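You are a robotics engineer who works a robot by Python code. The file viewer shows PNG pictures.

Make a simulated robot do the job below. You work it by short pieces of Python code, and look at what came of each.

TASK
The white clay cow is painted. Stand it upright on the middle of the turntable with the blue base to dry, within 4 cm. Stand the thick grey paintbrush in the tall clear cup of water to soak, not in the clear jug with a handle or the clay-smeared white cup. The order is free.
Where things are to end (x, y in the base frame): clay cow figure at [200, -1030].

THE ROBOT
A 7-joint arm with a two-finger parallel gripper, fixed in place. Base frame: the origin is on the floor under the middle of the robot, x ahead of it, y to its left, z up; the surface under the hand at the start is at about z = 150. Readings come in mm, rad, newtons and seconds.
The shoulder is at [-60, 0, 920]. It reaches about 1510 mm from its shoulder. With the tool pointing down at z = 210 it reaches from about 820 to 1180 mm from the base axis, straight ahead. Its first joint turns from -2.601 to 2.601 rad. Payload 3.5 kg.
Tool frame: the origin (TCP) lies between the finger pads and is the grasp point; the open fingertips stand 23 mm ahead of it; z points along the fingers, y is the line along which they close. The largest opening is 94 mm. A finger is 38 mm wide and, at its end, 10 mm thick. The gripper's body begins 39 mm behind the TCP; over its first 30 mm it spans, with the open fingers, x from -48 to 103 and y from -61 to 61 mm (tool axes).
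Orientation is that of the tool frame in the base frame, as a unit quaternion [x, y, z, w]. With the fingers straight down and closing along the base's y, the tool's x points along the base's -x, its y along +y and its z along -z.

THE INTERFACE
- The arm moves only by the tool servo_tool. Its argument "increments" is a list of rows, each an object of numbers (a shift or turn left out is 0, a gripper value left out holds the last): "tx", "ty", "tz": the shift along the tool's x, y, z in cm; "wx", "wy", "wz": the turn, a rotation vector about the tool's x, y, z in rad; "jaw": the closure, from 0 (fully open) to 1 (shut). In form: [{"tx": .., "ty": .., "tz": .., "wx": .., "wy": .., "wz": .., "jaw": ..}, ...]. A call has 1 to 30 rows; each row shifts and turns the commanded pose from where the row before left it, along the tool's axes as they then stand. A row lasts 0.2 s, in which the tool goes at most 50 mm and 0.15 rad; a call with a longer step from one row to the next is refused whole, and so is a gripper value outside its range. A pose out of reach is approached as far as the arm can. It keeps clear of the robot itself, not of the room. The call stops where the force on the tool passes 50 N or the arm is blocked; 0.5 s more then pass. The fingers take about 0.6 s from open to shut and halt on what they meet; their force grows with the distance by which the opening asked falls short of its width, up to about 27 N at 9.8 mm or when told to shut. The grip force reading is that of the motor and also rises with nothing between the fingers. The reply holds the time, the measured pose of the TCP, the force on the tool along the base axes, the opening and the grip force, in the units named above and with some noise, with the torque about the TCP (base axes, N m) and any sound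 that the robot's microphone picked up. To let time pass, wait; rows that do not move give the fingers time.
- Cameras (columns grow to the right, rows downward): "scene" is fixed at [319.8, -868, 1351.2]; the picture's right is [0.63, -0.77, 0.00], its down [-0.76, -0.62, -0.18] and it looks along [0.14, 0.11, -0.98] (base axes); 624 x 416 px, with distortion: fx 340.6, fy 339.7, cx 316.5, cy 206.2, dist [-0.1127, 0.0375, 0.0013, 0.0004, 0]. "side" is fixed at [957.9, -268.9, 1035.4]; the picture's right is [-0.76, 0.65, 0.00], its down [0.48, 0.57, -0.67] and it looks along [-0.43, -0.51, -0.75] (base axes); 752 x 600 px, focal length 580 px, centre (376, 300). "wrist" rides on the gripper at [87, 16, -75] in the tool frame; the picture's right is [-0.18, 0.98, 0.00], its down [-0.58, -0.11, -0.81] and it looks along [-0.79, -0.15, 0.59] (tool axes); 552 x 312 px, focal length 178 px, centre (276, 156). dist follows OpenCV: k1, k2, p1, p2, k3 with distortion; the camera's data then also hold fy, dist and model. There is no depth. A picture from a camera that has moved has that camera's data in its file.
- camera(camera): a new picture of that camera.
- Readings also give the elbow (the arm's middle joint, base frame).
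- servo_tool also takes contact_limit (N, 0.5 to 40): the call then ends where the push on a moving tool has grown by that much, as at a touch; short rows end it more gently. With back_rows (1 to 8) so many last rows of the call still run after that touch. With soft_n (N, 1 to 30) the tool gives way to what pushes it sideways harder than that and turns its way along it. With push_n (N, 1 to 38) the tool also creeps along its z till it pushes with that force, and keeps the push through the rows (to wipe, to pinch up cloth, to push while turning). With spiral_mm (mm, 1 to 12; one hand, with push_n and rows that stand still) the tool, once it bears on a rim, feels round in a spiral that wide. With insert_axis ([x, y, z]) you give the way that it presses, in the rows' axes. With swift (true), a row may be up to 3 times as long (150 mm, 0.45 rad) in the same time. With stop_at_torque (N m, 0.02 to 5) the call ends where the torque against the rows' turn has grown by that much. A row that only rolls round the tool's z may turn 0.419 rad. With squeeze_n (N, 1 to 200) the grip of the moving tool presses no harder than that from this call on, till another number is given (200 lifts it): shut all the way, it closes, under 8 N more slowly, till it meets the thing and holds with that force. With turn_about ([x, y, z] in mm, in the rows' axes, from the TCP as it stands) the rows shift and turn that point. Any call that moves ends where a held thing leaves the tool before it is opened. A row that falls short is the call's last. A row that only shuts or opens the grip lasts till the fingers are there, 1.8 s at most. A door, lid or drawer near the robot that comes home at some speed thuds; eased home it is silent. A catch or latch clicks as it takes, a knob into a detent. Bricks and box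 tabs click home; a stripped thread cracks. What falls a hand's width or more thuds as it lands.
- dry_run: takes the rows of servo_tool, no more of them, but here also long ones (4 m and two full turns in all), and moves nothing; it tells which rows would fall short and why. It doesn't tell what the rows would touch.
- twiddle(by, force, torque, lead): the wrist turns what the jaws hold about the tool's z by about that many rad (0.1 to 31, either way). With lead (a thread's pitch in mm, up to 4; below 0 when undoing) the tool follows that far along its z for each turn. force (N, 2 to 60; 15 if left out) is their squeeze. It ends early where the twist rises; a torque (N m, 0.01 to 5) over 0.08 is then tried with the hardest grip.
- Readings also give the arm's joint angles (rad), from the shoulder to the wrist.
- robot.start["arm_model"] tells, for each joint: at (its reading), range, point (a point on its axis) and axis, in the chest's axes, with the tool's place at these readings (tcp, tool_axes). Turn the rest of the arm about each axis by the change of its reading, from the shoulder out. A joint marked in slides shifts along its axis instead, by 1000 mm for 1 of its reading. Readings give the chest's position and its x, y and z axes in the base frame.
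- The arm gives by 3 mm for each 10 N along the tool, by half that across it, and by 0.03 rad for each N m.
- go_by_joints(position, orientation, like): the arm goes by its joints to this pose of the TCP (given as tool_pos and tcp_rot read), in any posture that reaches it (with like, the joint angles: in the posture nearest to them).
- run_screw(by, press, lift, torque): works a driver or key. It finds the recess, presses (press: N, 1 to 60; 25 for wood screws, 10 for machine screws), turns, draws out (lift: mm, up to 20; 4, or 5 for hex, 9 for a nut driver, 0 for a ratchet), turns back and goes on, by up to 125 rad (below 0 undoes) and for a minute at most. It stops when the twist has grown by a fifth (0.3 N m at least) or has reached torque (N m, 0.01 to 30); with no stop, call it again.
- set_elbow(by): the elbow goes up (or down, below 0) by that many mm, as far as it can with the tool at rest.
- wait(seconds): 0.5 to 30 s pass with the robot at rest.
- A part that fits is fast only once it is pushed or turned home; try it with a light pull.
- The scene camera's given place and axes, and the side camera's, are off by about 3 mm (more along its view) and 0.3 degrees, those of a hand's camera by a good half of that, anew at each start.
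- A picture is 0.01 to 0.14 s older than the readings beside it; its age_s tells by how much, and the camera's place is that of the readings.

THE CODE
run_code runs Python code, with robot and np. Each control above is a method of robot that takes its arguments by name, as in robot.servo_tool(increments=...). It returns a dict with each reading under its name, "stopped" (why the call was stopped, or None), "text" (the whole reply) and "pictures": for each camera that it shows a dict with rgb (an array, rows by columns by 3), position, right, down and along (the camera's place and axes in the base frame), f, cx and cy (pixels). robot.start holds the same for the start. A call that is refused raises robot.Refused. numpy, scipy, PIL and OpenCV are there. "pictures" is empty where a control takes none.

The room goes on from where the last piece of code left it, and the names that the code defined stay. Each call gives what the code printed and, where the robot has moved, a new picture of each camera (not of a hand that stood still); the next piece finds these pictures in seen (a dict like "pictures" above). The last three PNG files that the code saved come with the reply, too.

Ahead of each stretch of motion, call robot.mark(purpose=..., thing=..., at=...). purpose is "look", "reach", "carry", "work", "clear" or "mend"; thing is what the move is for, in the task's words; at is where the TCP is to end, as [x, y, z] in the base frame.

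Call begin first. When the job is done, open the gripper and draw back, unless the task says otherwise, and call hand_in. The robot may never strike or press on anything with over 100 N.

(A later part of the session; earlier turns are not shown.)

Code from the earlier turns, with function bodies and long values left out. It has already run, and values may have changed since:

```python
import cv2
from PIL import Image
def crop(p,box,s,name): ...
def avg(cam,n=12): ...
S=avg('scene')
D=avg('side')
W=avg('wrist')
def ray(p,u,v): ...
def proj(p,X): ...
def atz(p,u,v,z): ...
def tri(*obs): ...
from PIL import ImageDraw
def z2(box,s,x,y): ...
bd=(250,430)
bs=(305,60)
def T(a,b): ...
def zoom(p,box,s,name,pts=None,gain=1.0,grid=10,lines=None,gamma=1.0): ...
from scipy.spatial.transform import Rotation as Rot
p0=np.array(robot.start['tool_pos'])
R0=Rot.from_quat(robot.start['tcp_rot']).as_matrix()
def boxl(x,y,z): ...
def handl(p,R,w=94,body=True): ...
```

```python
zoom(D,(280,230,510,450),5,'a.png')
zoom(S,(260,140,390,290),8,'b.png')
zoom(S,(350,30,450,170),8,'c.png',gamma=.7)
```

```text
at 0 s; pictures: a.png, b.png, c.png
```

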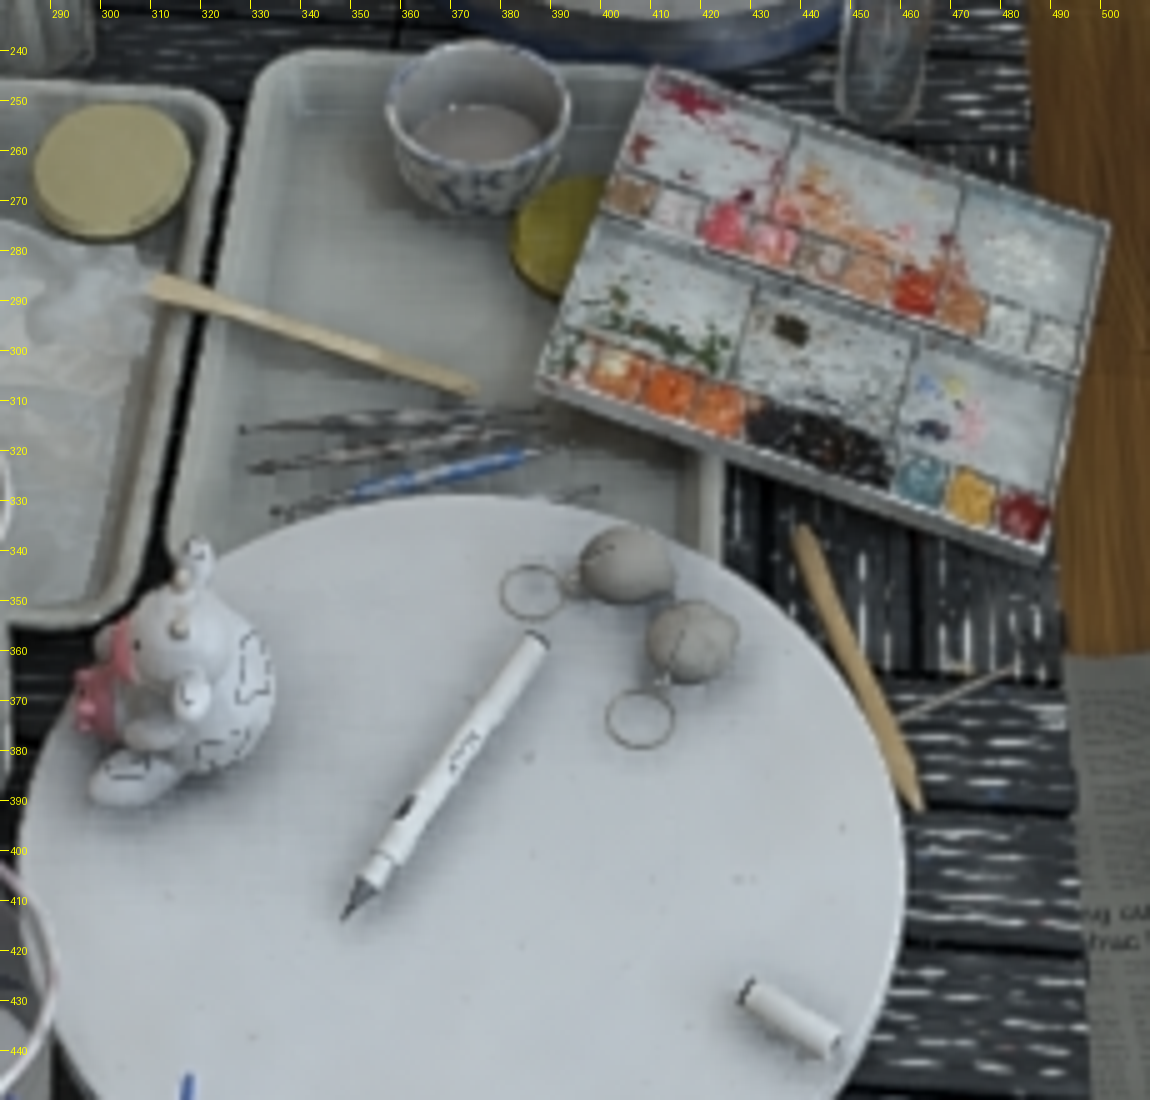

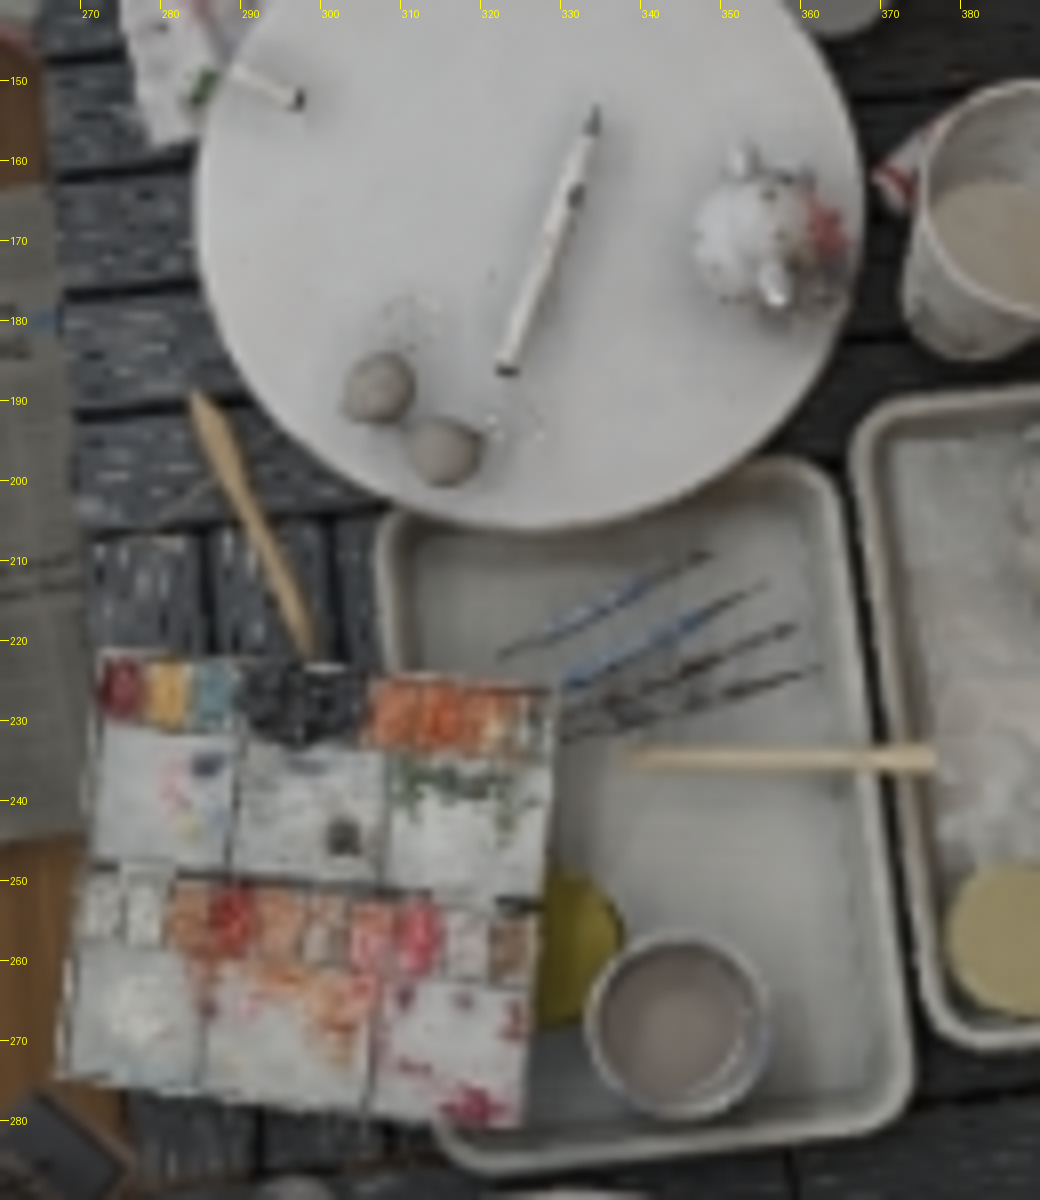

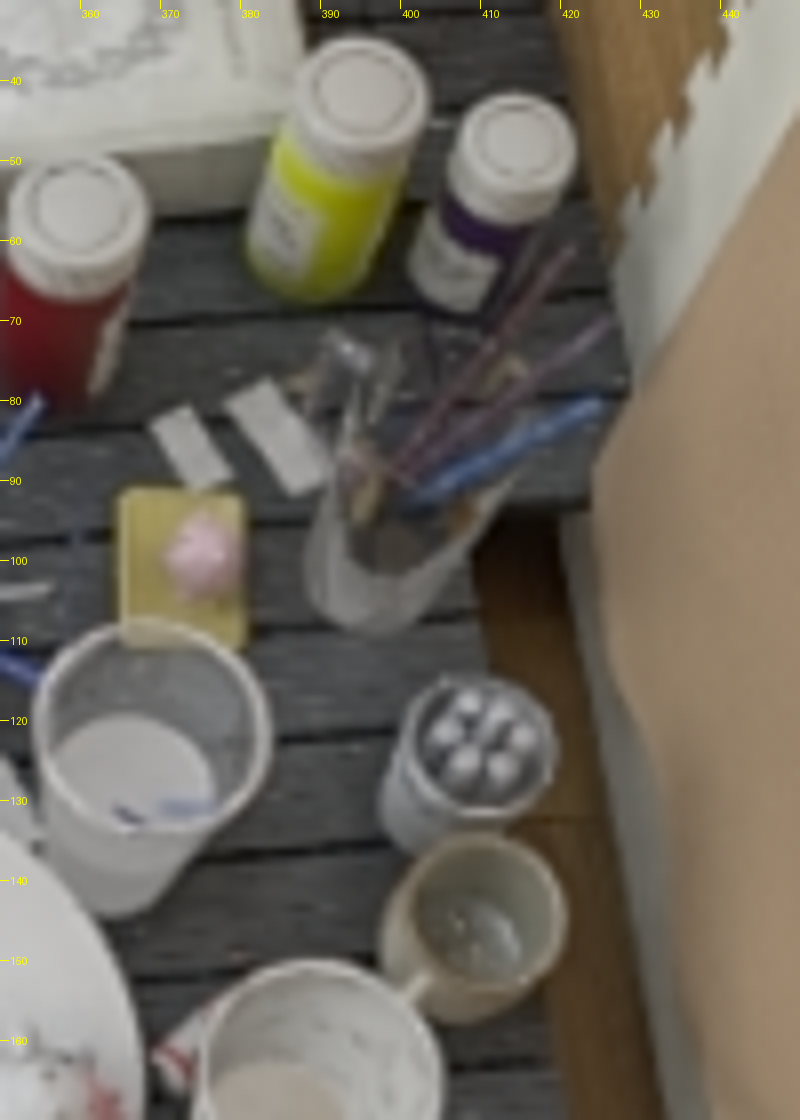

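```python
from scipy.optimize import least_squares
def Z(b,s): return lambda x,y:(b[0]+x/s,b[1]+y/s)
d1=Z((280,230),5); s1=Z((260,140),8); w1=Z((90,0),5); d2=Z((340,145),8); s2=Z((240,180),5); d3=Z((250,430),7); s3=Z((305,60),12); d4=Z((30,280),3); s4=Z((350,30),8); d5=Z((450,0),7)
LM={
'sticktip':dict(D=d2(552,361),W=w1(414,83),S=s2(470,750)),
'stickend':dict(D=d2(80,483),W=w1(501,402),S=s2(653,628)),
'beak':dict(D=d2(266,279),W=w1(389,300),S=s2(597,723)),
'spot1':dict(D=d2(801,611),W=w1(703,70),S=s2(341,606)),
'spot2':dict(D=d2(879,292),S=s2(331,833)),
'pentip':dict(D=d1(342,920),S=s1(597,104),W=w1(1224,698)),
'penend':dict(D=d1(539,638),S=s1(507,372),W=w1(1172,594)),
'ball1':dict(D=d1(626,565),S=s1(446,452),W=w1(1173,546)),
'ball2':dict(D=d1(692,642),S=s1(380,388),W=w1(1234,540)),
'cap':dict(D=d1(746,992),S=s1(299,99)),
'palspot':dict(D=d1(791,328),S=s1(343,838),W=w1(1038,291)),
'palblue':dict(D=d1(932,430),S=s1(207,765),W=w1(1161,235)),
'palyel':dict(D=d1(971,496),S=s1(169,695),W=w1(1226,246)),
'palred':dict(D=d1(914,292),S=s1(231,918),W=w1(1056,161)),
'palcorner':dict(D=d1(652,65),S=s1(522,1128),W=w1(771,264)),
'palcorner2':dict(D=d1(1110,224),S=s1(56,1077)),
'spat':dict(D=d1(151,288),S=s1(936,760),W=w1(823,604)),
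'lid':dict(D=d1(113,165),S=s2(739,387),W=w1(704,568)),
'g_end':dict(D=d3(96,628),S=s3(618,520)),
'g_fer':dict(D=d3(882,691),S=s3(95,560)),
'beige':dict(D=d3(702,183),S=s3(268,697)),
'bmid':dict(D=d3(476,104),S=s3(442,714)),
'bleft':dict(D=d4(659,808),S=s3(597,238)),
'jblue':dict(D=d4(168,523),S=s4(601,405)),
'jp1':dict(D=d4(93,608),S=s4(610,320)),
'jp2':dict(D=d4(82,697),S=s4(573,249)),
'pig':dict(D=d4(527,812),S=s4(200,556)),
}
# fingertip corners (known 3D) in the side picture
KN=[('D',p0+R0@np.array([-19,57,23.]),d5(594,616)),('D',p0+R0@np.array([-19,47,23.]),d5(559,600)),('D',p0+R0@np.array([19,57,23.]),d5(701,562)),
    ('D',p0+R0@np.array([-19,-47,23.]),d5(247,446)),('D',p0+R0@np.array([-19,-57,23.]),d5(216,432)),('D',p0+R0@np.array([19,-47,23.]),d5(353,400))]
CAM={'S':S,'D':D,'W':W}
def adj(p,x):
    A=np.array([p['right'],p['down'],p['along']]).T
    U,_,Vt=np.linalg.svd(A);A=U@Vt
    q=dict(p); q['position']=np.array(p['position'])+A@x[:3]
    B=A@Rot.from_rotvec(x[3:6]).as_matrix(); q['right'],q['down'],q['along']=B.T
    return q
def BA():
    names=list(LM); X0=np.array([tri(*[(CAM[c],*uv) for c,uv in LM[n].items()])[0] for n in names])
    wk=[k for k in CAM if k[0]=='W']; nc=18+6*len(wk)
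    def cams(x):
        C={'S':adj(S,x[:6]),'D':adj(D,x[6:12])}
        for i,k in enumerate(wk): C[k]=adj(CAM[k],x[12:18]+x[18+6*i:24+6*i])
        return C
    sg=np.array([2.5,2.5,5,.004,.004,.004]*2+[1.5,1.5,2.5,.0025,.0025,.0025]+[.5,.5,.5,.0015,.0015,.0015]*len(wk))
    def res(x):
        C=cams(x); X=x[nc:].reshape(-1,3); r=[x[:nc]/sg]
        for c in C:
            idx=[i for i,n in enumerate(names) if c in LM[n]]
            if idx: r.append(((proj(C[c],X[idx])-np.array([LM[names[i]][c] for i in idx]))/.4).ravel())
        for c,Xk,uv in KN: r.append((proj(C[c],Xk)[0]-uv)/1.0)
        return np.concatenate(r)
    o=least_squares(res,np.r_[np.zeros(nc),X0.ravel()],x_scale=np.r_[sg,np.ones(X0.size)],loss='soft_l1')
    print('cam',(o.x[:18]/sg[:18]).round(1),'rms',np.sqrt(np.mean(o.fun[nc:]**2)))
    return cams(o.x),dict(zip(names,o.x[nc:].reshape(-1,3))),o.x
C,XL,xs=BA()
for n in XL: print(n,XL[n].round(1),{c:(proj(C[c],XL[n])[0]-uv).round(1).tolist() for c,uv in LM[n].items()})
for c,Xk,uv in KN: print((proj(C[c],Xk)[0]-uv).round(1))
```

```text
cam [ 0.3 -0.3  0.3  0.7  0.9  0.7  0.2  0.5 -0.  -0.7 -0.2 -0.4 -0.7  0.
  1.6  0.1 -0.3  0.1] rms 0.4235635377439961
sticktip [  206.9 -1037.3   207.7] {'D': [-0.0, 0.1], 'W': [-0.0, 0.1], 'S': [-0.2, 0.1]}
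stickend [  344.5 -1081.8   208.8] {'D': [-0.1, -0.3], 'W': [0.1, -0.6], 'S': [0.1, -0.4]}
beak [  273.4 -1085.3   241.3] {'D': [0.0, 0.0], 'W': [0.1, 0.0], 'S': [0.0, 0.3]}
spot1 [ 226.2 -914.9  205. ] {'D': [0.2, 0.1], 'W': [-0.1, 0.1], 'S': [0.1, 0.0]}
spot2 [  110.3 -1001.2   206. ] {'D': [0.1, 0.0], 'S': [0.1, -0.0]}
pentip [ 677.5 -667.2  210.7] {'D': [0.2, 0.1], 'S': [0.3, 0.2], 'W': [0.0, 0.3]}
penend [ 556.4 -710.5  212.4] {'D': [-0.3, -0.1], 'S': [-0.4, -0.0], 'W': [0.1, -0.1]}
ball1 [ 512.9 -712.8  214.9] {'D': [-0.0, -0.0], 'S': [-0.2, -0.2], 'W': [-0.3, -0.0]}
ball2 [ 517.1 -673.8  213.3] {'D': [0.1, 0.0], 'S': [-0.0, -0.0], 'W': [-0.1, 0.1]}
cap [ 596.6 -563.5  212.4] {'D': [0.1, 0.0], 'S': [0.2, -0.0]}
palspot [ 359.4 -781.5  172.4] {'D': [0.0, 0.0], 'S': [0.1, 0.1], 'W': [0.1, 0.0]}
palblue [ 347.5 -714.   161.5] {'D': [-0.2, -0.1], 'S': [0.1, -0.1], 'W': [0.3, -0.2]}
palyel [ 360.  -680.7  161.5] {'D': [-0.0, 0.0], 'S': [-0.1, -0.0], 'W': [-0.1, 0.0]}
palred [ 302.3 -766.9  165.7] {'D': [0.2, 0.1], 'S': [0.4, 0.4], 'W': [0.1, 0.1]}
palcorner [ 311.8 -916.6  191. ] {'D': [0.1, 0.1], 'S': [-0.3, -0.1], 'W': [-0.5, 0.2]}
palcorner2 [ 201.1 -748.7  152.6] {'D': [-0.1, -0.0], 'S': [-0.1, 0.0]}
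spat [ 546.7 -957.5  181.9] {'D': [-0.1, -0.1], 'S': [-0.2, -0.4], 'W': [-0.1, -0.3]}
lid [  510.4 -1036.7   168. ] {'D': [-0.1, -0.1], 'S': [-0.0, -0.0], 'W': [0.1, -0.1]}
g_end [ 876.5 -609.1  215.6] {'D': [-0.0, -0.0], 'S': [-0.1, 0.0]}
g_fer [ 764.3 -496.   219. ] {'D': [-0.0, -0.0], 'S': [-0.1, 0.0]}
beige [ 740.1 -580.6  276.8] {'D': [0.1, 0.0], 'S': [0.2, -0.0]}
bmid [ 765.4 -622.5  280.3] {'D': [0.0, 0.0], 'S': [0.0, -0.0]}
bleft [ 916.6 -563.4  276.4] {'D': [0.1, 0.0], 'S': [0.2, -0.0]}
jblue [1016.5 -764.1  358.6] {'D': [-0.1, -0.0], 'S': [-0.5, 0.1]}
jp1 [1054.1 -746.3  359.5] {'D': [0.1, 0.0], 'S': [0.4, -0.1]}
jp2 [1071.3 -714.   358. ] {'D': [-0.1, -0.0], 'S': [-0.2, 0.1]}
pig [ 960.  -644.9  168.3] {'D': [0.1, 0.0], 'S': [0.6, -0.1]}
[-0.2  0.2]
[-0.2 -0. ]
[-0.   0.1]
[-0.2  0.2]
[-0.3  0.1]
[ 0.1 -0.1]
at 0 s; pictures: none, as the robot has not moved
```

```python
Sc,Dc=C['S'],C['D']
def circ(c,r,n=60):
    t=np.linspace(0,2*np.pi,n); return np.stack([c[0]+r*np.cos(t),c[1]+r*np.sin(t),np.full(n,c[2])],1)
def fitc(obs,x0):
    def res(x): return [np.linalg.norm(atz(p,*uv,x[2])[:2]-x[:2])-x[3] for p,L in obs for uv in L]
    o=least_squares(res,x0); return o.x.round(1),np.abs(o.fun).max().round(1)
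d6=Z((210,375),9)
tall=fitc([(Dc,[d6(*q) for q in [(124,520),(170,365),(300,255),(480,212),(660,287),(727,460),(660,620),(520,722),(390,747),(220,695)]]),(Sc,[s3(*q) for q in [(598,720),(640,622),(760,573),(880,622),(937,740),(890,845),(770,885),(650,842)]])],[790,-710,290,46]);print('tall',tall)
small=fitc([(Dc,[d3(*q) for q in [(248,690),(300,545),(460,482),(580,530),(627,650),(570,795),(420,866),(300,815)]]),(Sc,[s3(*q) for q in [(266,530),(300,460),(390,424),(480,460),(515,540),(470,630),(390,658),(300,622)]])],[820,-557,215,40]);print('small',small)
white=fitc([(Dc,[d4(*q) for q in [(573,165),(600,112),(675,85),(735,103),(756,145),(725,203),(650,230),(595,212)]]),(Sc,[Z((240,0),5)(*q) for q in [(678,815),(750,751),(826,825),(755,897)]])],[680,-840,290,46]);print('white',white)
tt2=fitc([(Dc,[d2(*q) for q in [(96,370),(200,200),(560,94),(900,200),(1035,380),(850,625),(590,682),(250,595)]]),(Sc,[s2(*q) for q in [(256,755),(460,543),(669,755),(462,968)]])],[200,-1030,206,130]);print('tt2',tt2)
tt1=fitc([(Dc,[d1(*q) for q in [(20,850),(470,494),(906,880),(760,600)]]+[d3(850,362)]),(Sc,[s1(*q) for q in [(196,215),(530,528),(864,200)]]+[s3(260,792)])],[600,-660,206,130]);print('tt1',tt1)
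d7=Z((280,325),12); s7=Z((335,148),22)
def TT(a,b): return tri((Dc,*a),(Sc,*b))
print('horn near',TT(d7(430,365),s7(466,358)))
print('horn far',TT(d7(437,243),s7(497,470)))
print('ear near',TT(d7(461,535),s7(385,265)))
print('ear far',TT(d7(477,195),s7(482,612)))
print('head',TT(d7(430,385),s7(465,430)))
print('pink thing',TT(d7(225,545),s7(640,480)))
print('foot near',TT(d7(318,730),s7(510,300)))
print('foot far',TT(d7(310,410),s7(600,650)))
print('body',TT(d7(495,545),s7(415,500)))
print('tall brush1',TT(d6(377,98),s3(860,852)))
print('tall brush2',TT(d6(610,220),s3(738,893)))
print('tall brush1 water',TT(d6(410,645),s3(780,852)))
print('tall brush2 water',TT(d6(482,597),s3(715,855)))
print('dblue',TT(d3(222,135),s3(620,672)))
zoom(Sc,(345,100,395,150),20,'a.png',gain=1.2,grid=5,lines=[circ(tall[0],tall[0][3])])
zoom(Dc,(40,440,200,600),7,'b.png',gamma=.8)
```

```text
tall (array([ 817.1, -697.7,  287.7,   47.8]), np.float64(0.9))
small (array([ 828.2, -559.4,  213.7,   38.4]), np.float64(0.9))
white (array([ 732.9, -845.6,  298.8,   49.3]), np.float64(1.6))
tt2 (array([  202.8, -1036.3,   203.5,   134.4]), np.float64(2.5))
tt1 (array([ 626.3, -669.2,  204.2,  146.8]), np.float64(1.6))
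horn near (array([ 672. , -756.3,  272.9]), [0.3, 0.3])
horn far (array([ 660.1, -770.7,  275.4]), [0.5, 0.5])
ear near (array([ 680.5, -737.2,  261.6]), [0.8, 0.8])
ear far (array([ 645.5, -781.9,  262.7]), [0.1, 0.1])
head (array([ 668.1, -762.2,  258.5]), [0.4, 0.4])
pink thing (array([ 691.8, -784.5,  217.9]), [0.2, 0.2])
foot near (array([ 701.1, -750.1,  219.9]), [0.6, 0.6])
foot far (array([ 667.3, -796.9,  215.1]), [1.1, 1.1])
body (array([ 664.7, -758.5,  221.5]), [1.0, 1.0])
tall brush1 (array([ 791.6, -743.8,  316. ]), [0.8, 0.8])
tall brush2 (array([ 770.4, -719.6,  287.6]), [2.2, 2.2])
tall brush1 water (array([ 823.1, -713.1,  213.2]), [1.0, 1.0])
tall brush2 water (array([ 808.1, -703. ,  225.5]), [5.1, 5.1])
dblue (array([ 808.6, -652.3,  277. ]), [0.7, 0.7])
at 0 s; pictures: a.png, b.png
```

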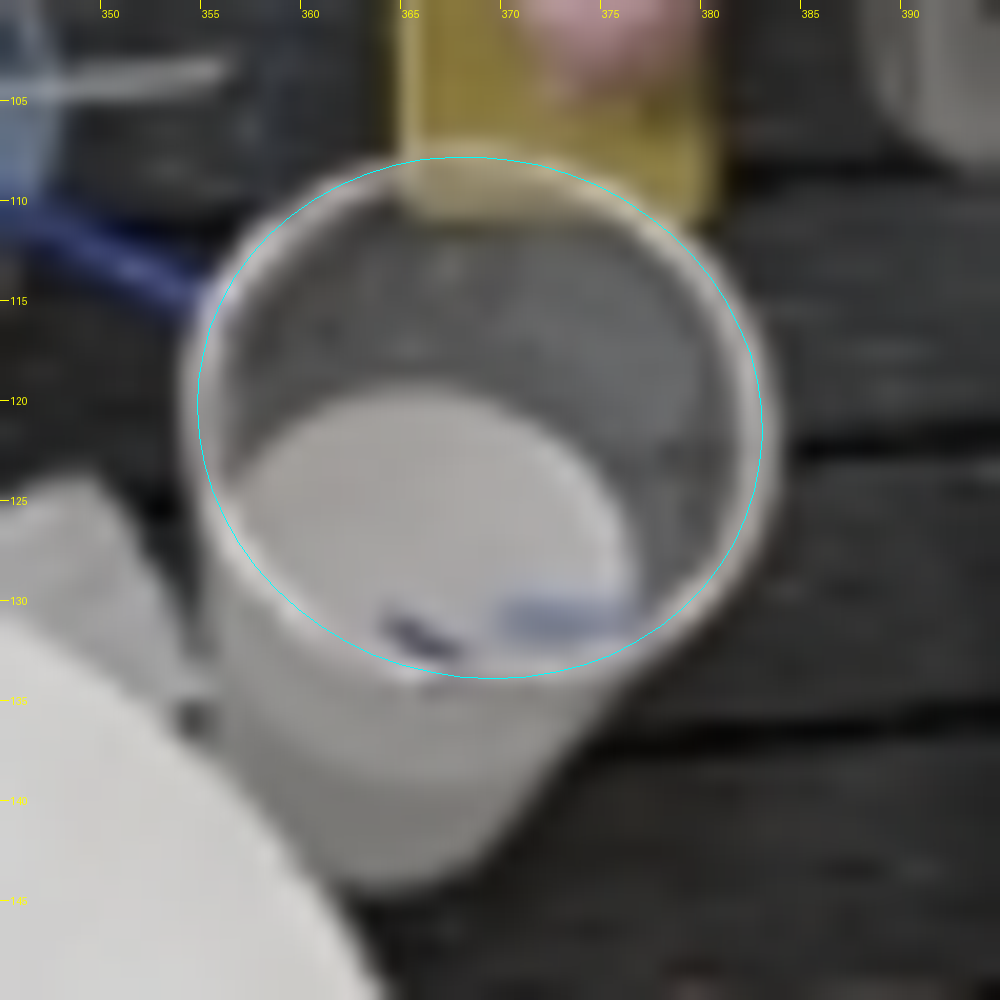

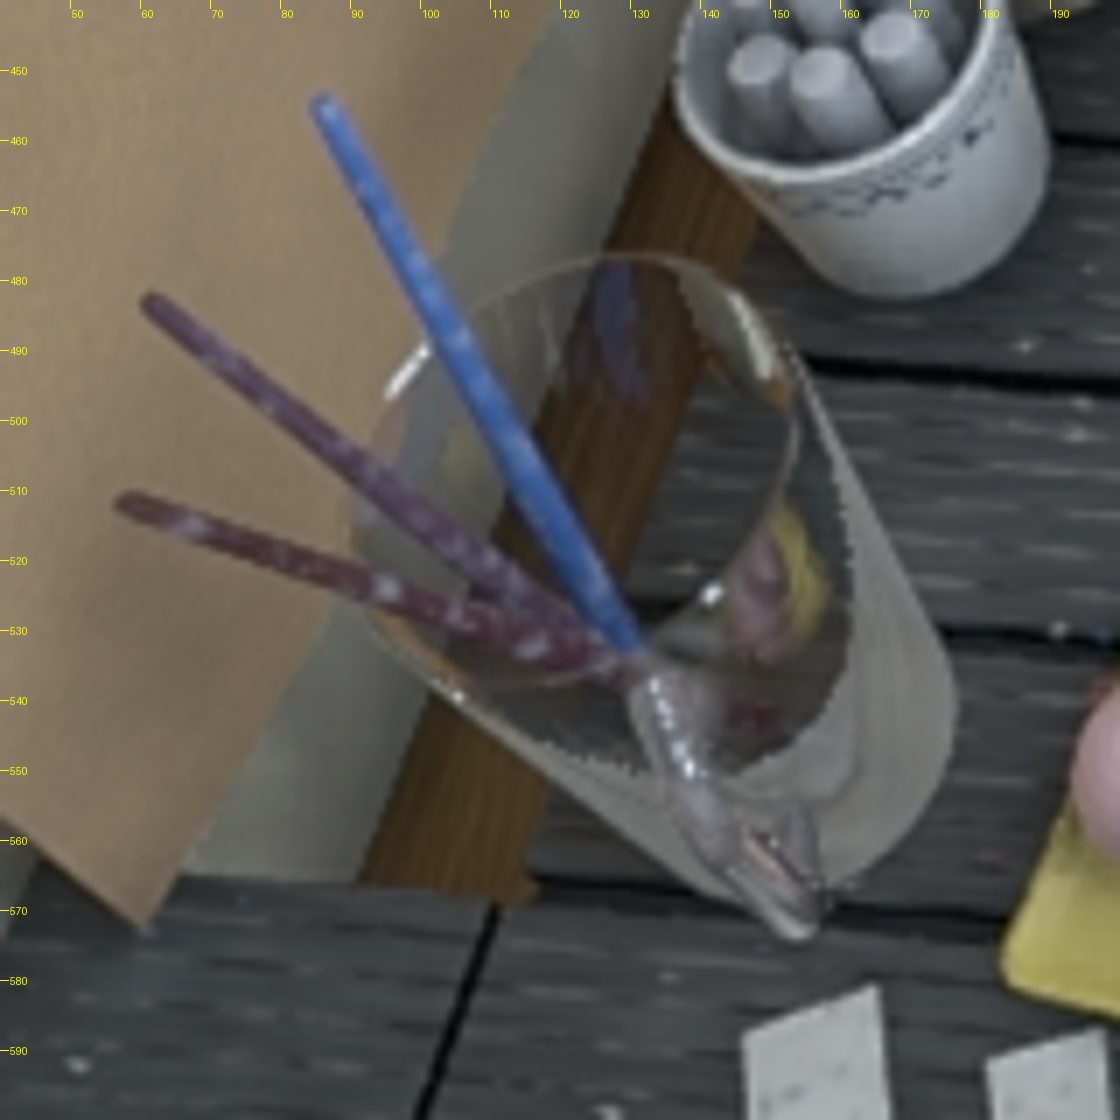

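```python
Wc=C['W']
def toolray(p,uv,pp=p0,RR=R0):
    o,d=ray(p,*uv); return RR.T@(o-pp),RR.T@d
def at(od,ax,val):
    o,d=od; return (o+d*(val-o[ax])/d[ax]).round(1)
for w in (18,20,22,25):
    print('w',w,'wrist bar',[at(toolray(Wc,uv),0,w) for uv in [(400,167),(427,229),(127,241),(148,188)]])
    print('   side bar',[at(toolray(Dc,d5(*q)),0,-w) for q in [(598,327),(603,235)]],at(toolray(Dc,d5(762,172)),0,w))
s8=Z((190,250),10)
for zz in (-95,-105):
    print('white top',[at(toolray(Sc,s8(*q)),2,zz) for q in [(565,250),(912,535),(740,765),(495,290),(700,755)]])
for zz in (-70,-85):
    print('cam',[at(toolray(Sc,s8(*q)),2,zz) for q in [(152,830),(215,920),(250,915),(332,845),(260,765)]])
    print('box',[at(toolray(Sc,s8(*q)),2,zz) for q in [(745,262),(862,360),(692,325),(805,425)]])
print('box side',[at(toolray(Dc,d5(*q)),0,-48) for q in [(420,272),(440,115),(335,70),(318,225)]])
print('wrist',[at(toolray(Sc,s8(*q)),2,-172) for q in [(806,480),(670,795),(600,812),(560,295),(280,620),(410,330),(400,250),(230,685)]])
d8=Z((40,440),7)
jug=fitc([(Dc,[d8(*q) for q in [(352,520),(405,372),(520,280),(630,254),(740,300),(797,420),(712,595),(620,660),(500,688),(390,630)]]),(Sc,[s4(*q) for q in [(348,425),(520,440)]])],[1010,-715,300,42]);print('jug',jug)
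print('jug handle',TT(d8(770,880),s4(345,345)))
for zz in (150,):
    print('jug base',[atz(Dc,*d8(*q),zz).round() for q in [(958,720),(900,850),(720,900)]],[atz(Sc,*s4(*q),zz).round() for q in [(305,570),(370,632),(425,605)]])
print('red bottle top',atz(Sc,*s4(78,205),250),'yellow',atz(Sc,*s4(362,90),250))
print('orange bottle top',TT(d3(1035,1125),Z((240,0),5)(300,375)))
zoom(Dc,(345,505,405,550),18,'a.png',gamma=.6,grid=5)
zoom(Dc,(245,495,325,560),15,'b.png',gamma=.8,grid=5)
zoom(Sc,(370,50,440,120),14,'c.png',gamma=.6,lines=[circ(jug[0],jug[0][3])])
```

```text
w 18 wrist bar [array([ 18. ,  52.4, -33.2]), array([ 18. ,  51.6, -56. ]), array([ 18. , -57.7, -55.9]), array([ 18. , -59.6, -32.3])]
   side bar [array([-18. ,  42.2, -36.5]), array([-18. ,  38.7, -54.8])] [ 18.   50.2 -61.8]
w 20 wrist bar [array([ 20. ,  51.3, -34.3]), array([ 20. ,  50.5, -56.4]), array([ 20. , -55.5, -56.4]), array([ 20. , -57.3, -33.4])]
   side bar [array([-20. ,  43.5, -37.6]), array([-20. ,  40.1, -55.9])] [ 20.   48.9 -60.8]
w 22 wrist bar [array([ 22. ,  50.2, -35.4]), array([ 22. ,  49.4, -56.8]), array([ 22. , -53.2, -56.8]), array([ 22. , -55. , -34.6])]
   side bar [array([-22. ,  44.9, -38.7]), array([-22. ,  41.5, -56.9])] [ 22.   47.6 -59.9]
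w 25 wrist bar [array([ 25. ,  48.6, -37.1]), array([ 25. ,  47.8, -57.5]), array([ 25. , -49.8, -57.5]), array([ 25. , -51.5, -36.3])]
   side bar [array([-25. ,  46.9, -40.3]), array([-25. ,  43.5, -58.4])] [ 25.   45.7 -58.4]
white top [array([-27.4,  38.2, -95. ]), array([-28.7, -46.6, -95. ]), array([ 24. , -48.8, -95. ]), array([-13.2,  43.7, -95. ]), array([ 27.4, -41.8, -95. ])]
white top [array([ -28.8,   36.8, -105. ]), array([ -30.1,  -46.7, -105. ]), array([  21.8,  -48.8, -105. ]), array([ -14.8,   42.1, -105. ]), array([  25.2,  -42. , -105. ])]
cam [array([112.8,  31.6, -70. ]), array([117.7,  10.9, -70. ]), array([112.5,   6.3, -70. ]), array([ 92.1,   2.7, -70. ]), array([ 89.7,  23.4, -70. ])]
box [array([-44.8,  12.8, -70. ]), array([-44.8, -17.2, -70. ]), array([-28.8,  13. , -70. ]), array([-28.2, -16.6, -70. ])]
cam [array([107.7,  29.7, -85. ]), array([112.4,   9.5, -85. ]), array([107.4,   4.9, -85. ]), array([ 87.4,   1.4, -85. ]), array([ 85.1,  21.7, -85. ])]
box [array([-46.4,  11.3, -85. ]), array([-46.5, -18. , -85. ]), array([-30.8,  11.5, -85. ]), array([-30.2, -17.5, -85. ])]
box side [array([-48. ,  15.9, -47.9]), array([-48. ,  14.1, -79.6]), array([-48. , -14.6, -79.8]), array([-48. , -12.9, -48.2])]
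wrist [array([ -35.1,  -28.3, -172. ]), array([  18.2,  -43.7, -172. ]), array([  27.7,  -36.6, -172. ]), array([ -32.1,   23. , -172. ]), array([  38.3,   24.4, -172. ]), array([ -11.6,   38.7, -172. ]), array([ -20.5,   48.7, -172. ]), array([  51.7,   23.9, -172. ])]
jug (array([1013.3, -703.3,  304.6,   39.9]), np.float64(3.6))
jug handle (array([1029.9, -642.7,  256.9]), [8.9, 8.9])
jug base [array([ 987., -691.,  150.]), array([1009., -674.,  150.]), array([1042., -689.,  150.])] [array([ 995., -683.,  150.]), array([ 989., -727.,  150.]), array([1018., -739.,  150.])]
red bottle top [1022.97142134 -508.10085361  250.        ] yellow [1159.73022579 -572.37300429  250.        ]
orange bottle top (array([ 806.6, -404.7,  282.3]), [0.5, 0.5])
at 0 s; pictures: a.png, b.png, c.png
```

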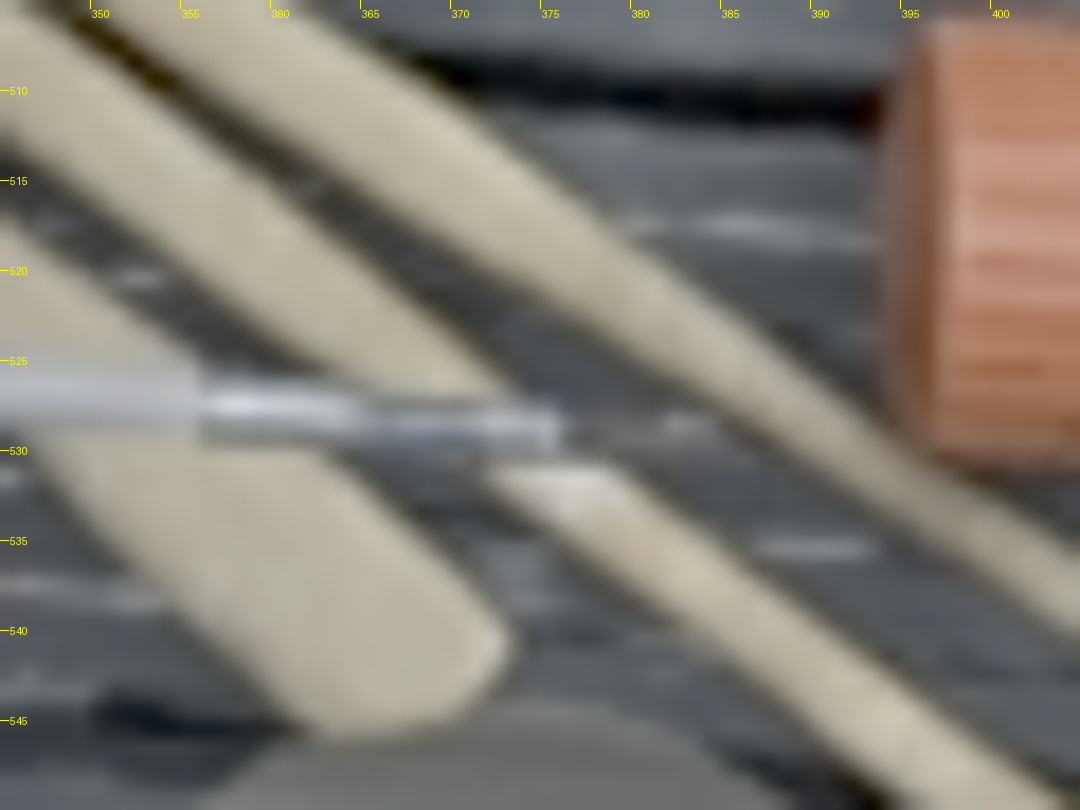

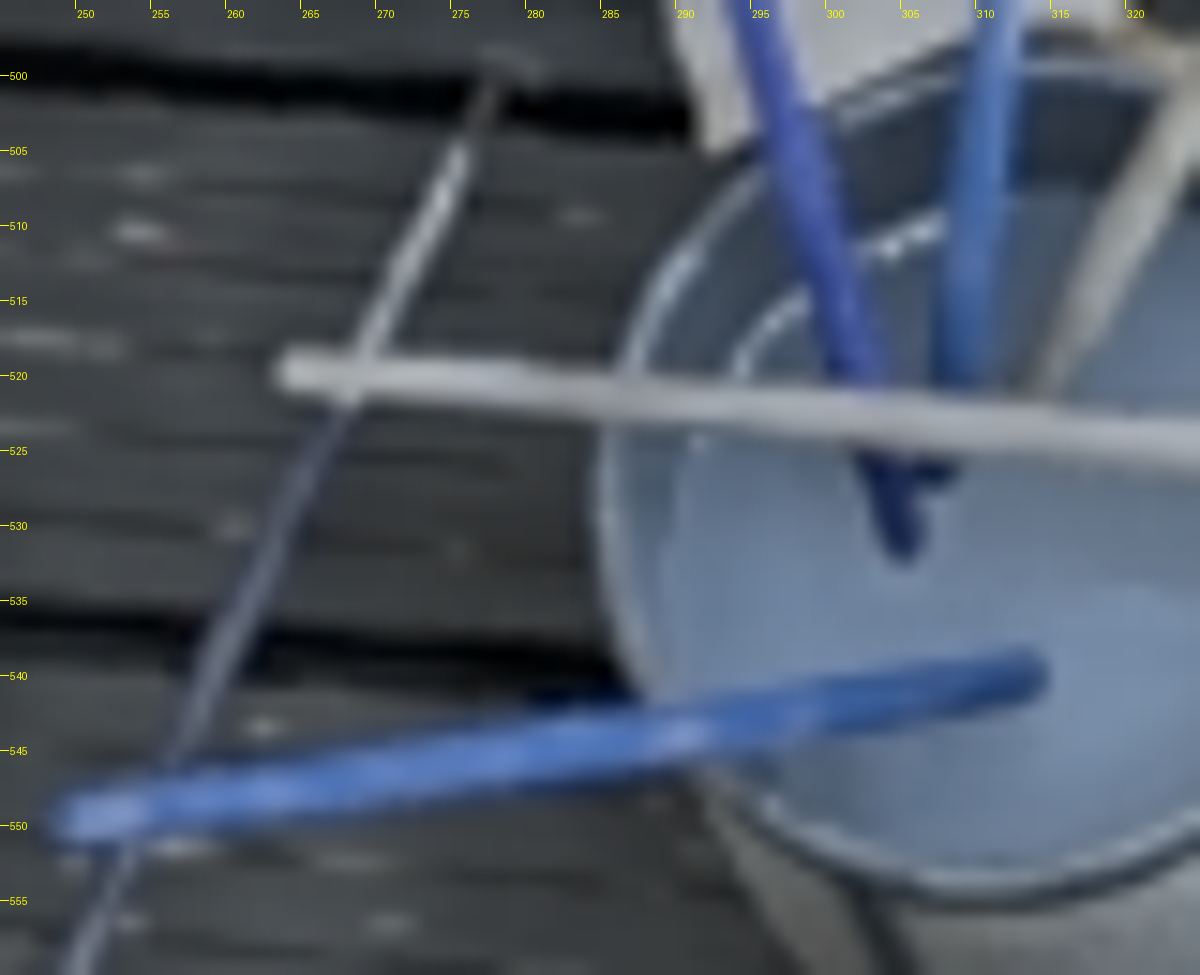

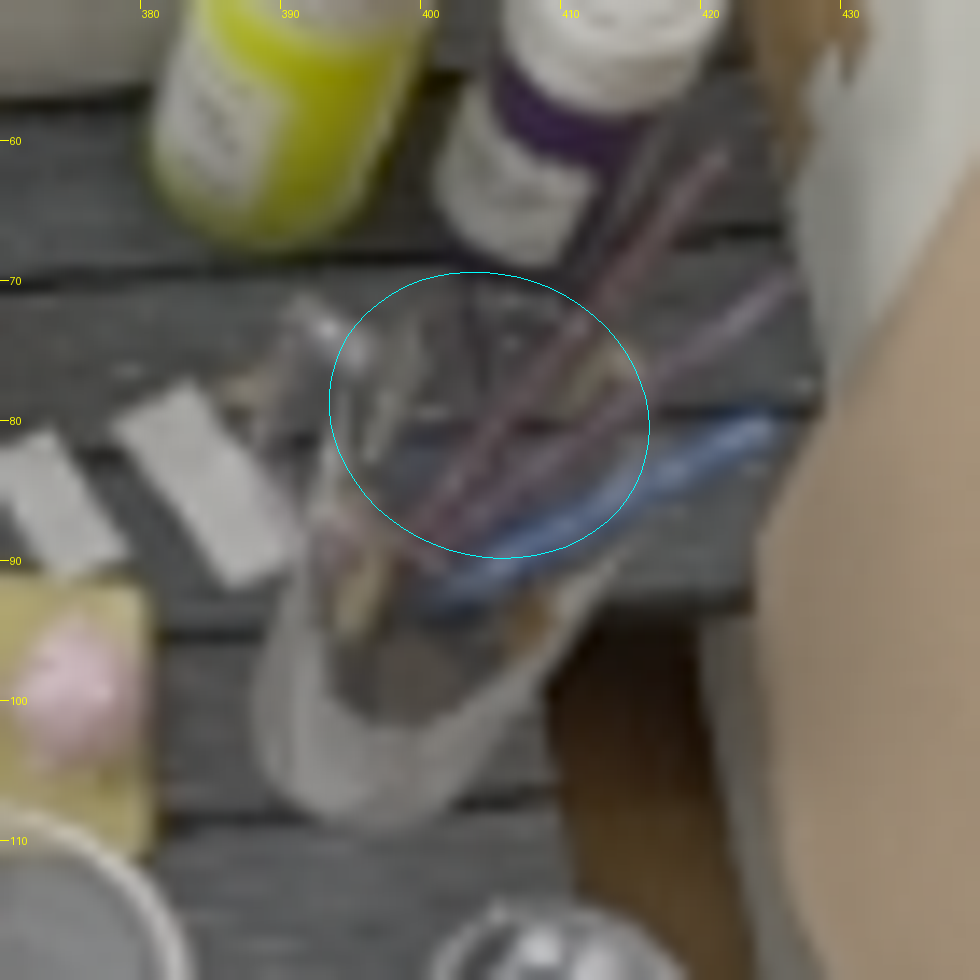

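```python
def seg(a,b,n=30): return np.linspace(np.array(a,float),np.array(b,float),n)
def cup(c,r0,r1,z0,z1,n=14): return np.vstack([circ([c[0],c[1],z0+(z1-z0)*t],r0+(r1-r0)*t,72) for t in np.linspace(0,1,n)])
sc=np.array([828.2,-559.4,213.7])
def standing(top):
    top=np.array(top); u=top[:2]-sc[:2]; u/=np.linalg.norm(u); rim=np.r_[sc[:2]+u*33,214]; return seg(rim-(top-rim)*.4,top)
OB={'tall':(cup([817,-698],30,48,150,288),2),'small':(cup(sc,35,38.4,150,213.7,6),1),'white':(cup([733,-845.6],32,49.3,150,299),2),
'jug':(cup([1015,-706],35,42,150,305),2),'jughandle':(np.vstack([seg([1025,-665,290],[1035,-635,270]),seg([1035,-635,270],[1028,-660,190])]),9),
'jb':(np.vstack([seg([1010,-695,180],XL[k]) for k in('jblue','jp1','jp2')]),4),
'bleft':(standing(XL['bleft']),3),'dblue':(standing([808.6,-652.3,277]),3),'bmid':(standing(XL['bmid']),3),'beige':(standing(XL['beige']),3),
'tb1':(seg([841,-696,155],[791.6,-743.8,316]),3),'tb2':(seg([838,-690,155],[772,-719.6,290]),3),
'red':(cup([1002,-519],30,30,150,285),1),'orange':(cup([806.6,-404.7],30,30,150,285),1),'green':(cup([905,-400],30,30,150,285),1),'pig':(np.array([[960,-645,168.]]),22),
'cow':(np.array([[668,-762,250.],[664,-758,224],[680,-740,245],[648,-780,245]]),28),'tt1':(np.vstack([circ([626,-669,204],r) for r in(147,120,90,60,30)]),1)}
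def hboxes(w):
    return [((-19,19),(w/2,w/2+11),(-10,23)),((-19,19),(-w/2-11,-w/2),(-10,23)),((-20,20),(w/2,w/2+14),(-50,-10)),((-20,20),(-w/2-14,-w/2),(-50,-10)),
    ((-26,26),(-49,49),(-60,-38)),((-31,31),(-50,50),(-108,-60)),((-48,-30),(-17,17),(-88,-44)),((83,113),(0,33),(-100,-58)),((30,100),(0,33),(-135,-90)),((-45,45),(-45,45),(-220,-108))]
def clear(p,R,w,skip=()):
    B=np.array(hboxes(w),float); c=B.mean(2); h=(B[:,:,1]-B[:,:,0])/2; out={}
    for k,(X,r) in OB.items():
        if k in skip: continue
        q=np.abs(((X-p)@R)[:,None]-c)-h
        d=np.linalg.norm(np.maximum(q,0),axis=2)+np.minimum(q.max(2),0)
        out[k]=round(float(d.min()-r),1)
    return out
def worst(d,n=4): return sorted(d.items(),key=lambda t:t[1])[:n]
E=np.array([876.5,-609.1,216.5]); b=np.array([764.3-876.5,-496+609.1,0]); b/=np.linalg.norm(b); UP=np.array([0,0,1.]); nn=np.cross(b,UP)
print(b,nn)
def gpose(a,roll,sc_,h):
    a=np.radians(a); z=np.sin(a)*b-np.cos(a)*UP; x=np.cos(a)*b+np.sin(a)*UP
    R=np.array([x,np.cross(z,x),z]).T; p=sc_*b-h*UP+19*x-23*z
    Q=Rot.from_rotvec(b*np.radians(roll)).as_matrix()
    return E+Q@p,Q@R
for a in (20,25,30,35,40,45):
    for roll in (0,4,8,12):
        h=12; p,R=gpose(a,roll,min(6,27-h/np.tan(np.radians(a))),h)
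        print(a,roll,p.round(),worst(clear(p,R,22)))
```

```text
[-0.7042765   0.70992578  0.        ] [ 0.70992578  0.7042765  -0.        ]
20 0 [ 874. -606.  233.] [('small', 3.5), ('tall', 4.9), ('bleft', 5.9), ('dblue', 17.8)]
20 4 [ 874. -605.  233.] [('bleft', 1.1), ('small', 2.9), ('tall', 10.0), ('dblue', 17.8)]
20 8 [ 875. -605.  232.] [('bleft', -3.0), ('small', 2.4), ('tall', 15.1), ('dblue', 17.9)]
20 12 [ 876. -604.  232.] [('bleft', -7.4), ('small', 1.9), ('dblue', 18.0), ('tall', 18.6)]
25 0 [ 870. -603.  233.] [('small', 3.7), ('bleft', 4.4), ('tall', 4.9), ('dblue', 12.7)]
25 4 [ 871. -602.  233.] [('bleft', 1.2), ('small', 3.1), ('tall', 9.8), ('dblue', 13.1)]
25 8 [ 872. -601.  233.] [('bleft', -3.0), ('small', 2.4), ('dblue', 13.7), ('tall', 14.9)]
25 12 [ 873. -600.  233.] [('bleft', -7.4), ('small', 1.5), ('dblue', 14.2), ('tall', 18.6)]
30 0 [ 869. -601.  234.] [('bleft', 3.2), ('small', 4.1), ('tall', 4.9), ('dblue', 10.8)]
30 4 [ 870. -600.  234.] [('bleft', 1.5), ('small', 3.5), ('tall', 9.8), ('dblue', 11.7)]
30 8 [ 871. -600.  234.] [('bleft', -3.0), ('small', 2.8), ('dblue', 12.6), ('tall', 14.6)]
30 12 [ 871. -599.  234.] [('bleft', -7.2), ('small', 2.1), ('dblue', 13.7), ('tall', 18.2)]
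35 0 [ 871. -603.  234.] [('bleft', 4.7), ('tall', 4.9), ('small', 6.5), ('dblue', 12.6)]
35 4 [ 871. -602.  234.] [('bleft', 2.9), ('small', 5.9), ('tall', 9.8), ('dblue', 13.6)]
35 8 [ 872. -601.  234.] [('bleft', -1.7), ('small', 5.3), ('dblue', 14.8), ('tall', 14.9)]
35 12 [ 873. -601.  234.] [('bleft', -2.3), ('small', 4.6), ('dblue', 16.1), ('tall', 18.2)]
40 0 [ 872. -605.  234.] [('tall', 5.0), ('bleft', 6.0), ('jug', 7.3), ('small', 8.8)]
40 4 [ 873. -604.  234.] [('bleft', 4.8), ('jug', 6.0), ('small', 8.2), ('tall', 10.1)]
40 8 [ 874. -603.  234.] [('bleft', 2.2), ('jug', 4.9), ('small', 7.6), ('tall', 15.1)]
40 12 [ 875. -602.  234.] [('bleft', 3.3), ('jug', 4.0), ('small', 7.1), ('jughandle', 17.7)]
45 0 [ 874. -607.  234.] [('jug', -6.9), ('tall', 5.3), ('bleft', 7.5), ('small', 11.0)]
45 4 [ 875. -606.  234.] [('jug', -8.3), ('bleft', 6.2), ('tall', 10.5), ('small', 10.5)]
45 8 [ 876. -605.  234.] [('jug', -9.5), ('bleft', 5.2), ('jughandle', 8.2), ('small', 9.9)]
45 12 [ 877. -604.  234.] [('jug', -10.6), ('jughandle', 3.0), ('bleft', 4.2), ('small', 9.4)]
at 0 s; pictures: none, as the robot has not moved
```

```python
res=[]
for a in (24,28,32,35,38):
    for roll in (0,2,4,6):
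        for s_ in (-10,-6,-2,2):
            for cl in (18,21):
                h=(cl-s_)*np.tan(np.radians(a)); p,R=gpose(a,roll,s_,h); c=clear(p,R,22)
                res.append((min(c.values()),a,roll,s_,cl,round(h,1),p.round(),worst(c)))
res.sort(key=lambda t:-t[0])
for r in res[:25]: print(r)
```

```text
(9.3, 32, 4, -10, 21, np.float64(19.4), array([ 881., -613.,  227.]), [('small', 9.3), ('bleft', 9.7), ('tall', 9.9), ('jug', 10.8)])
(9.2, 32, 4, -10, 18, np.float64(17.5), array([ 881., -613.,  229.]), [('bleft', 9.2), ('small', 10.0), ('tall', 10.3), ('jug', 11.8)])
(9.2, 32, 6, -10, 21, np.float64(19.4), array([ 882., -613.,  227.]), [('small', 9.2), ('bleft', 9.8), ('jug', 10.3), ('tall', 12.6)])
(8.9, 32, 6, -10, 18, np.float64(17.5), array([ 882., -613.,  229.]), [('bleft', 8.9), ('small', 9.9), ('jug', 11.3), ('tall', 12.9)])
(7.6, 32, 2, -10, 18, np.float64(17.5), array([ 881., -613.,  229.]), [('tall', 7.6), ('bleft', 10.0), ('small', 10.2), ('jug', 12.3)])
(7.6, 35, 2, -6, 18, np.float64(16.8), array([ 879., -611.,  229.]), [('tall', 7.6), ('jug', 8.0), ('small', 9.2), ('bleft', 10.0)])
(7.5, 35, 2, -2, 18, np.float64(14.0), array([ 877., -608.,  232.]), [('bleft', 7.5), ('tall', 7.6), ('small', 9.1), ('jug', 12.8)])
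(7.4, 32, 2, -10, 21, np.float64(19.4), array([ 881., -613.,  227.]), [('tall', 7.4), ('small', 9.5), ('bleft', 10.3), ('jug', 11.3)])
(7.4, 35, 4, -6, 18, np.float64(16.8), array([ 880., -611.,  229.]), [('jug', 7.4), ('small', 9.0), ('bleft', 9.0), ('tall', 10.3)])
(7.2, 32, 2, -6, 18, np.float64(15.0), array([ 878., -610.,  231.]), [('bleft', 7.2), ('tall', 7.6), ('small', 8.6), ('jug', 17.0)])
(7.1, 32, 2, -6, 21, np.float64(16.9), array([ 878., -610.,  229.]), [('bleft', 7.1), ('small', 7.2), ('tall', 7.4), ('jug', 16.0)])
(7.1, 35, 2, -2, 21, np.float64(16.1), array([ 877., -609.,  230.]), [('bleft', 7.1), ('tall', 7.4), ('small', 7.4), ('jug', 11.6)])
(6.9, 35, 6, -6, 18, np.float64(16.8), array([ 880., -611.,  229.]), [('jug', 6.9), ('bleft', 8.6), ('small', 8.7), ('tall', 12.9)])
(6.8, 35, 2, -6, 21, np.float64(18.9), array([ 879., -611.,  227.]), [('jug', 6.8), ('tall', 7.4), ('small', 7.8), ('bleft', 10.1)])
(6.5, 38, 2, 2, 18, np.float64(12.5), array([ 875., -607.,  234.]), [('bleft', 6.5), ('tall', 7.6), ('jug', 8.8), ('small', 9.6)])
(6.5, 38, 2, 2, 21, np.float64(14.8), array([ 875., -607.,  231.]), [('bleft', 6.5), ('jug', 7.3), ('tall', 7.4), ('small', 7.8)])
(6.4, 28, 2, -10, 18, np.float64(14.9), array([ 880., -612.,  231.]), [('bleft', 6.4), ('tall', 7.6), ('small', 9.2), ('dblue', 23.1)])
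(6.3, 28, 2, -10, 21, np.float64(16.5), array([ 880., -612.,  229.]), [('bleft', 6.3), ('tall', 7.4), ('small', 8.4), ('jug', 23.2)])
(6.2, 32, 2, -2, 18, np.float64(12.5), array([ 876., -607.,  234.]), [('bleft', 6.2), ('tall', 7.6), ('small', 8.6), ('dblue', 17.5)])
(6.2, 35, 4, -6, 21, np.float64(18.9), array([ 880., -611.,  227.]), [('jug', 6.2), ('small', 7.6), ('bleft', 9.5), ('tall', 9.9)])
(5.9, 35, 2, 2, 21, np.float64(13.3), array([ 874., -606.,  233.]), [('bleft', 5.9), ('tall', 7.4), ('small', 7.4), ('dblue', 15.4)])
(5.8, 32, 4, -6, 21, np.float64(16.9), array([ 879., -610.,  229.]), [('bleft', 5.8), ('small', 7.0), ('tall', 9.9), ('jug', 15.5)])
(5.8, 35, 2, 2, 18, np.float64(11.2), array([ 874., -606.,  235.]), [('bleft', 5.8), ('tall', 7.6), ('small', 9.1), ('dblue', 16.0)])
(5.7, 35, 6, -6, 21, np.float64(18.9), array([ 880., -611.,  227.]), [('jug', 5.7), ('small', 7.4), ('bleft', 9.4), ('tall', 12.5)])
(5.6, 32, 4, -6, 18, np.float64(15.0), array([ 879., -610.,  231.]), [('bleft', 5.6), ('small', 8.3), ('tall', 10.3), ('jug', 16.5)])
at 0 s; pictures: none, as the robot has not moved
```

```python
from scipy.spatial.transform import Slerp
cur={'p':p0.copy(),'R':R0.copy(),'w':94.}
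def upd(r):
    cur['p']=np.array(r['tool_pos'],float); cur['R']=Rot.from_quat(r['tcp_rot']).as_matrix(); cur['w']=r['grip_width']; cur['r']=r
    print(r['text']); return r
def rows_from(poses,jaws=None,start=None):
    p,R=start or (cur['p'],cur['R']); rows=[]
    for i,(q,Q) in enumerate(poses):
        t=R.T@(q-p)/10; w=Rot.from_matrix(R.T@Q).as_rotvec()
        row=dict(zip(['tx','ty','tz','wx','wy','wz'],[float(round(v,5)) for v in np.r_[t,w]]))
        if jaws is not None and jaws[i] is not None: row['jaw']=float(jaws[i])
        rows.append(row); p,R=q,Q
    return rows
def bez(P,t):
    P=[np.array(p,float) for p in P]
    while len(P)>1: P=[(1-t)*a+t*b_ for a,b_ in zip(P,P[1:])]
    return P[0]
def ss(t): t=np.clip(t,0,1); return t*t*(3-2*t)
def slerp(A,B,t): return A@Rot.from_rotvec(Rot.from_matrix(A.T@B).as_rotvec()*t).as_matrix()
def sample(fn,v=42,wv=.13,ramp=3,n=None):
    ts=np.linspace(0,1,400); Q=[fn(t) for t in ts]
    c=np.r_[0,np.cumsum([max(np.linalg.norm(b_[0]-a[0])/(v(t) if callable(v) else v),Rot.from_matrix(a[1].T@b_[1]).magnitude()/wv,1e-9) for t,a,b_ in zip(ts,Q,Q[1:])])]
    N=1
    while True:
        wts=np.array([min(1,(i+.7)/ramp,(N-i-.3)/ramp) for i in range(N)])
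        if wts.sum()>=c[-1]: break
        N+=1
    return [fn(float(np.interp(u,c,ts))) for u in np.cumsum(wts)/wts.sum()*c[-1]]
def pathclear(poses,w,skip=()):
    m={}
    for p,R in poses:
        for k,v in clear(p,R,w,skip).items(): m[k]=min(m.get(k,1e9),v)
    return worst(m,5)
pg,Rg=gpose(32,4,-9,30*np.tan(np.radians(32)))
for k in (0,.15,.3,.45,.62):
    dirn=UP-k*b+.07*nn
    print(k,pathclear([(pg+dirn*t,Rg) for t in np.arange(0,130,4)],24))
appr=UP-.3*b+.07*nn
ppre=pg+appr*105
fn=lambda t:(bez([p0,p0+[350,110,0],ppre+appr*170,ppre],t),slerp(R0,Rg,ss(t/.85)))
poses=sample(fn); N=len(poses); jaws=[(1-24/94)*ss((i+1)/(N*.6)) for i in range(N)]
rows=rows_from(poses,jaws); print(N,ppre,pathclear(poses,24))
print(robot.dry_run(increments=rows+rows_from([(pg,Rg)],start=poses[-1]))['text'])
```

```text
0 [('bleft', 7.4), ('small', 8.7), ('tall', 9.9), ('jug', 11.9), ('dblue', 22.8)]
0.15 [('bleft', 8.3), ('small', 8.7), ('tall', 9.9), ('jug', 11.9), ('dblue', 23.0)]
0.3 [('small', 8.7), ('bleft', 8.7), ('tall', 9.9), ('jug', 11.9), ('dblue', 23.0)]
0.45 [('small', 8.7), ('bleft', 8.7), ('tall', 9.9), ('jug', 11.9), ('dblue', 23.0)]
0.62 [('small', 8.7), ('bleft', 8.7), ('jug', 9.8), ('tall', 9.9), ('dblue', 23.0)]
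23 [ 908.01322711 -629.35733446  332.30111645] [('jug', 42.9), ('tall', 43.2), ('bleft', 51.2), ('jughandle', 70.5), ('dblue', 79.8)]
every row is in reach
at 0 s; pictures: scene, wrist, side
```

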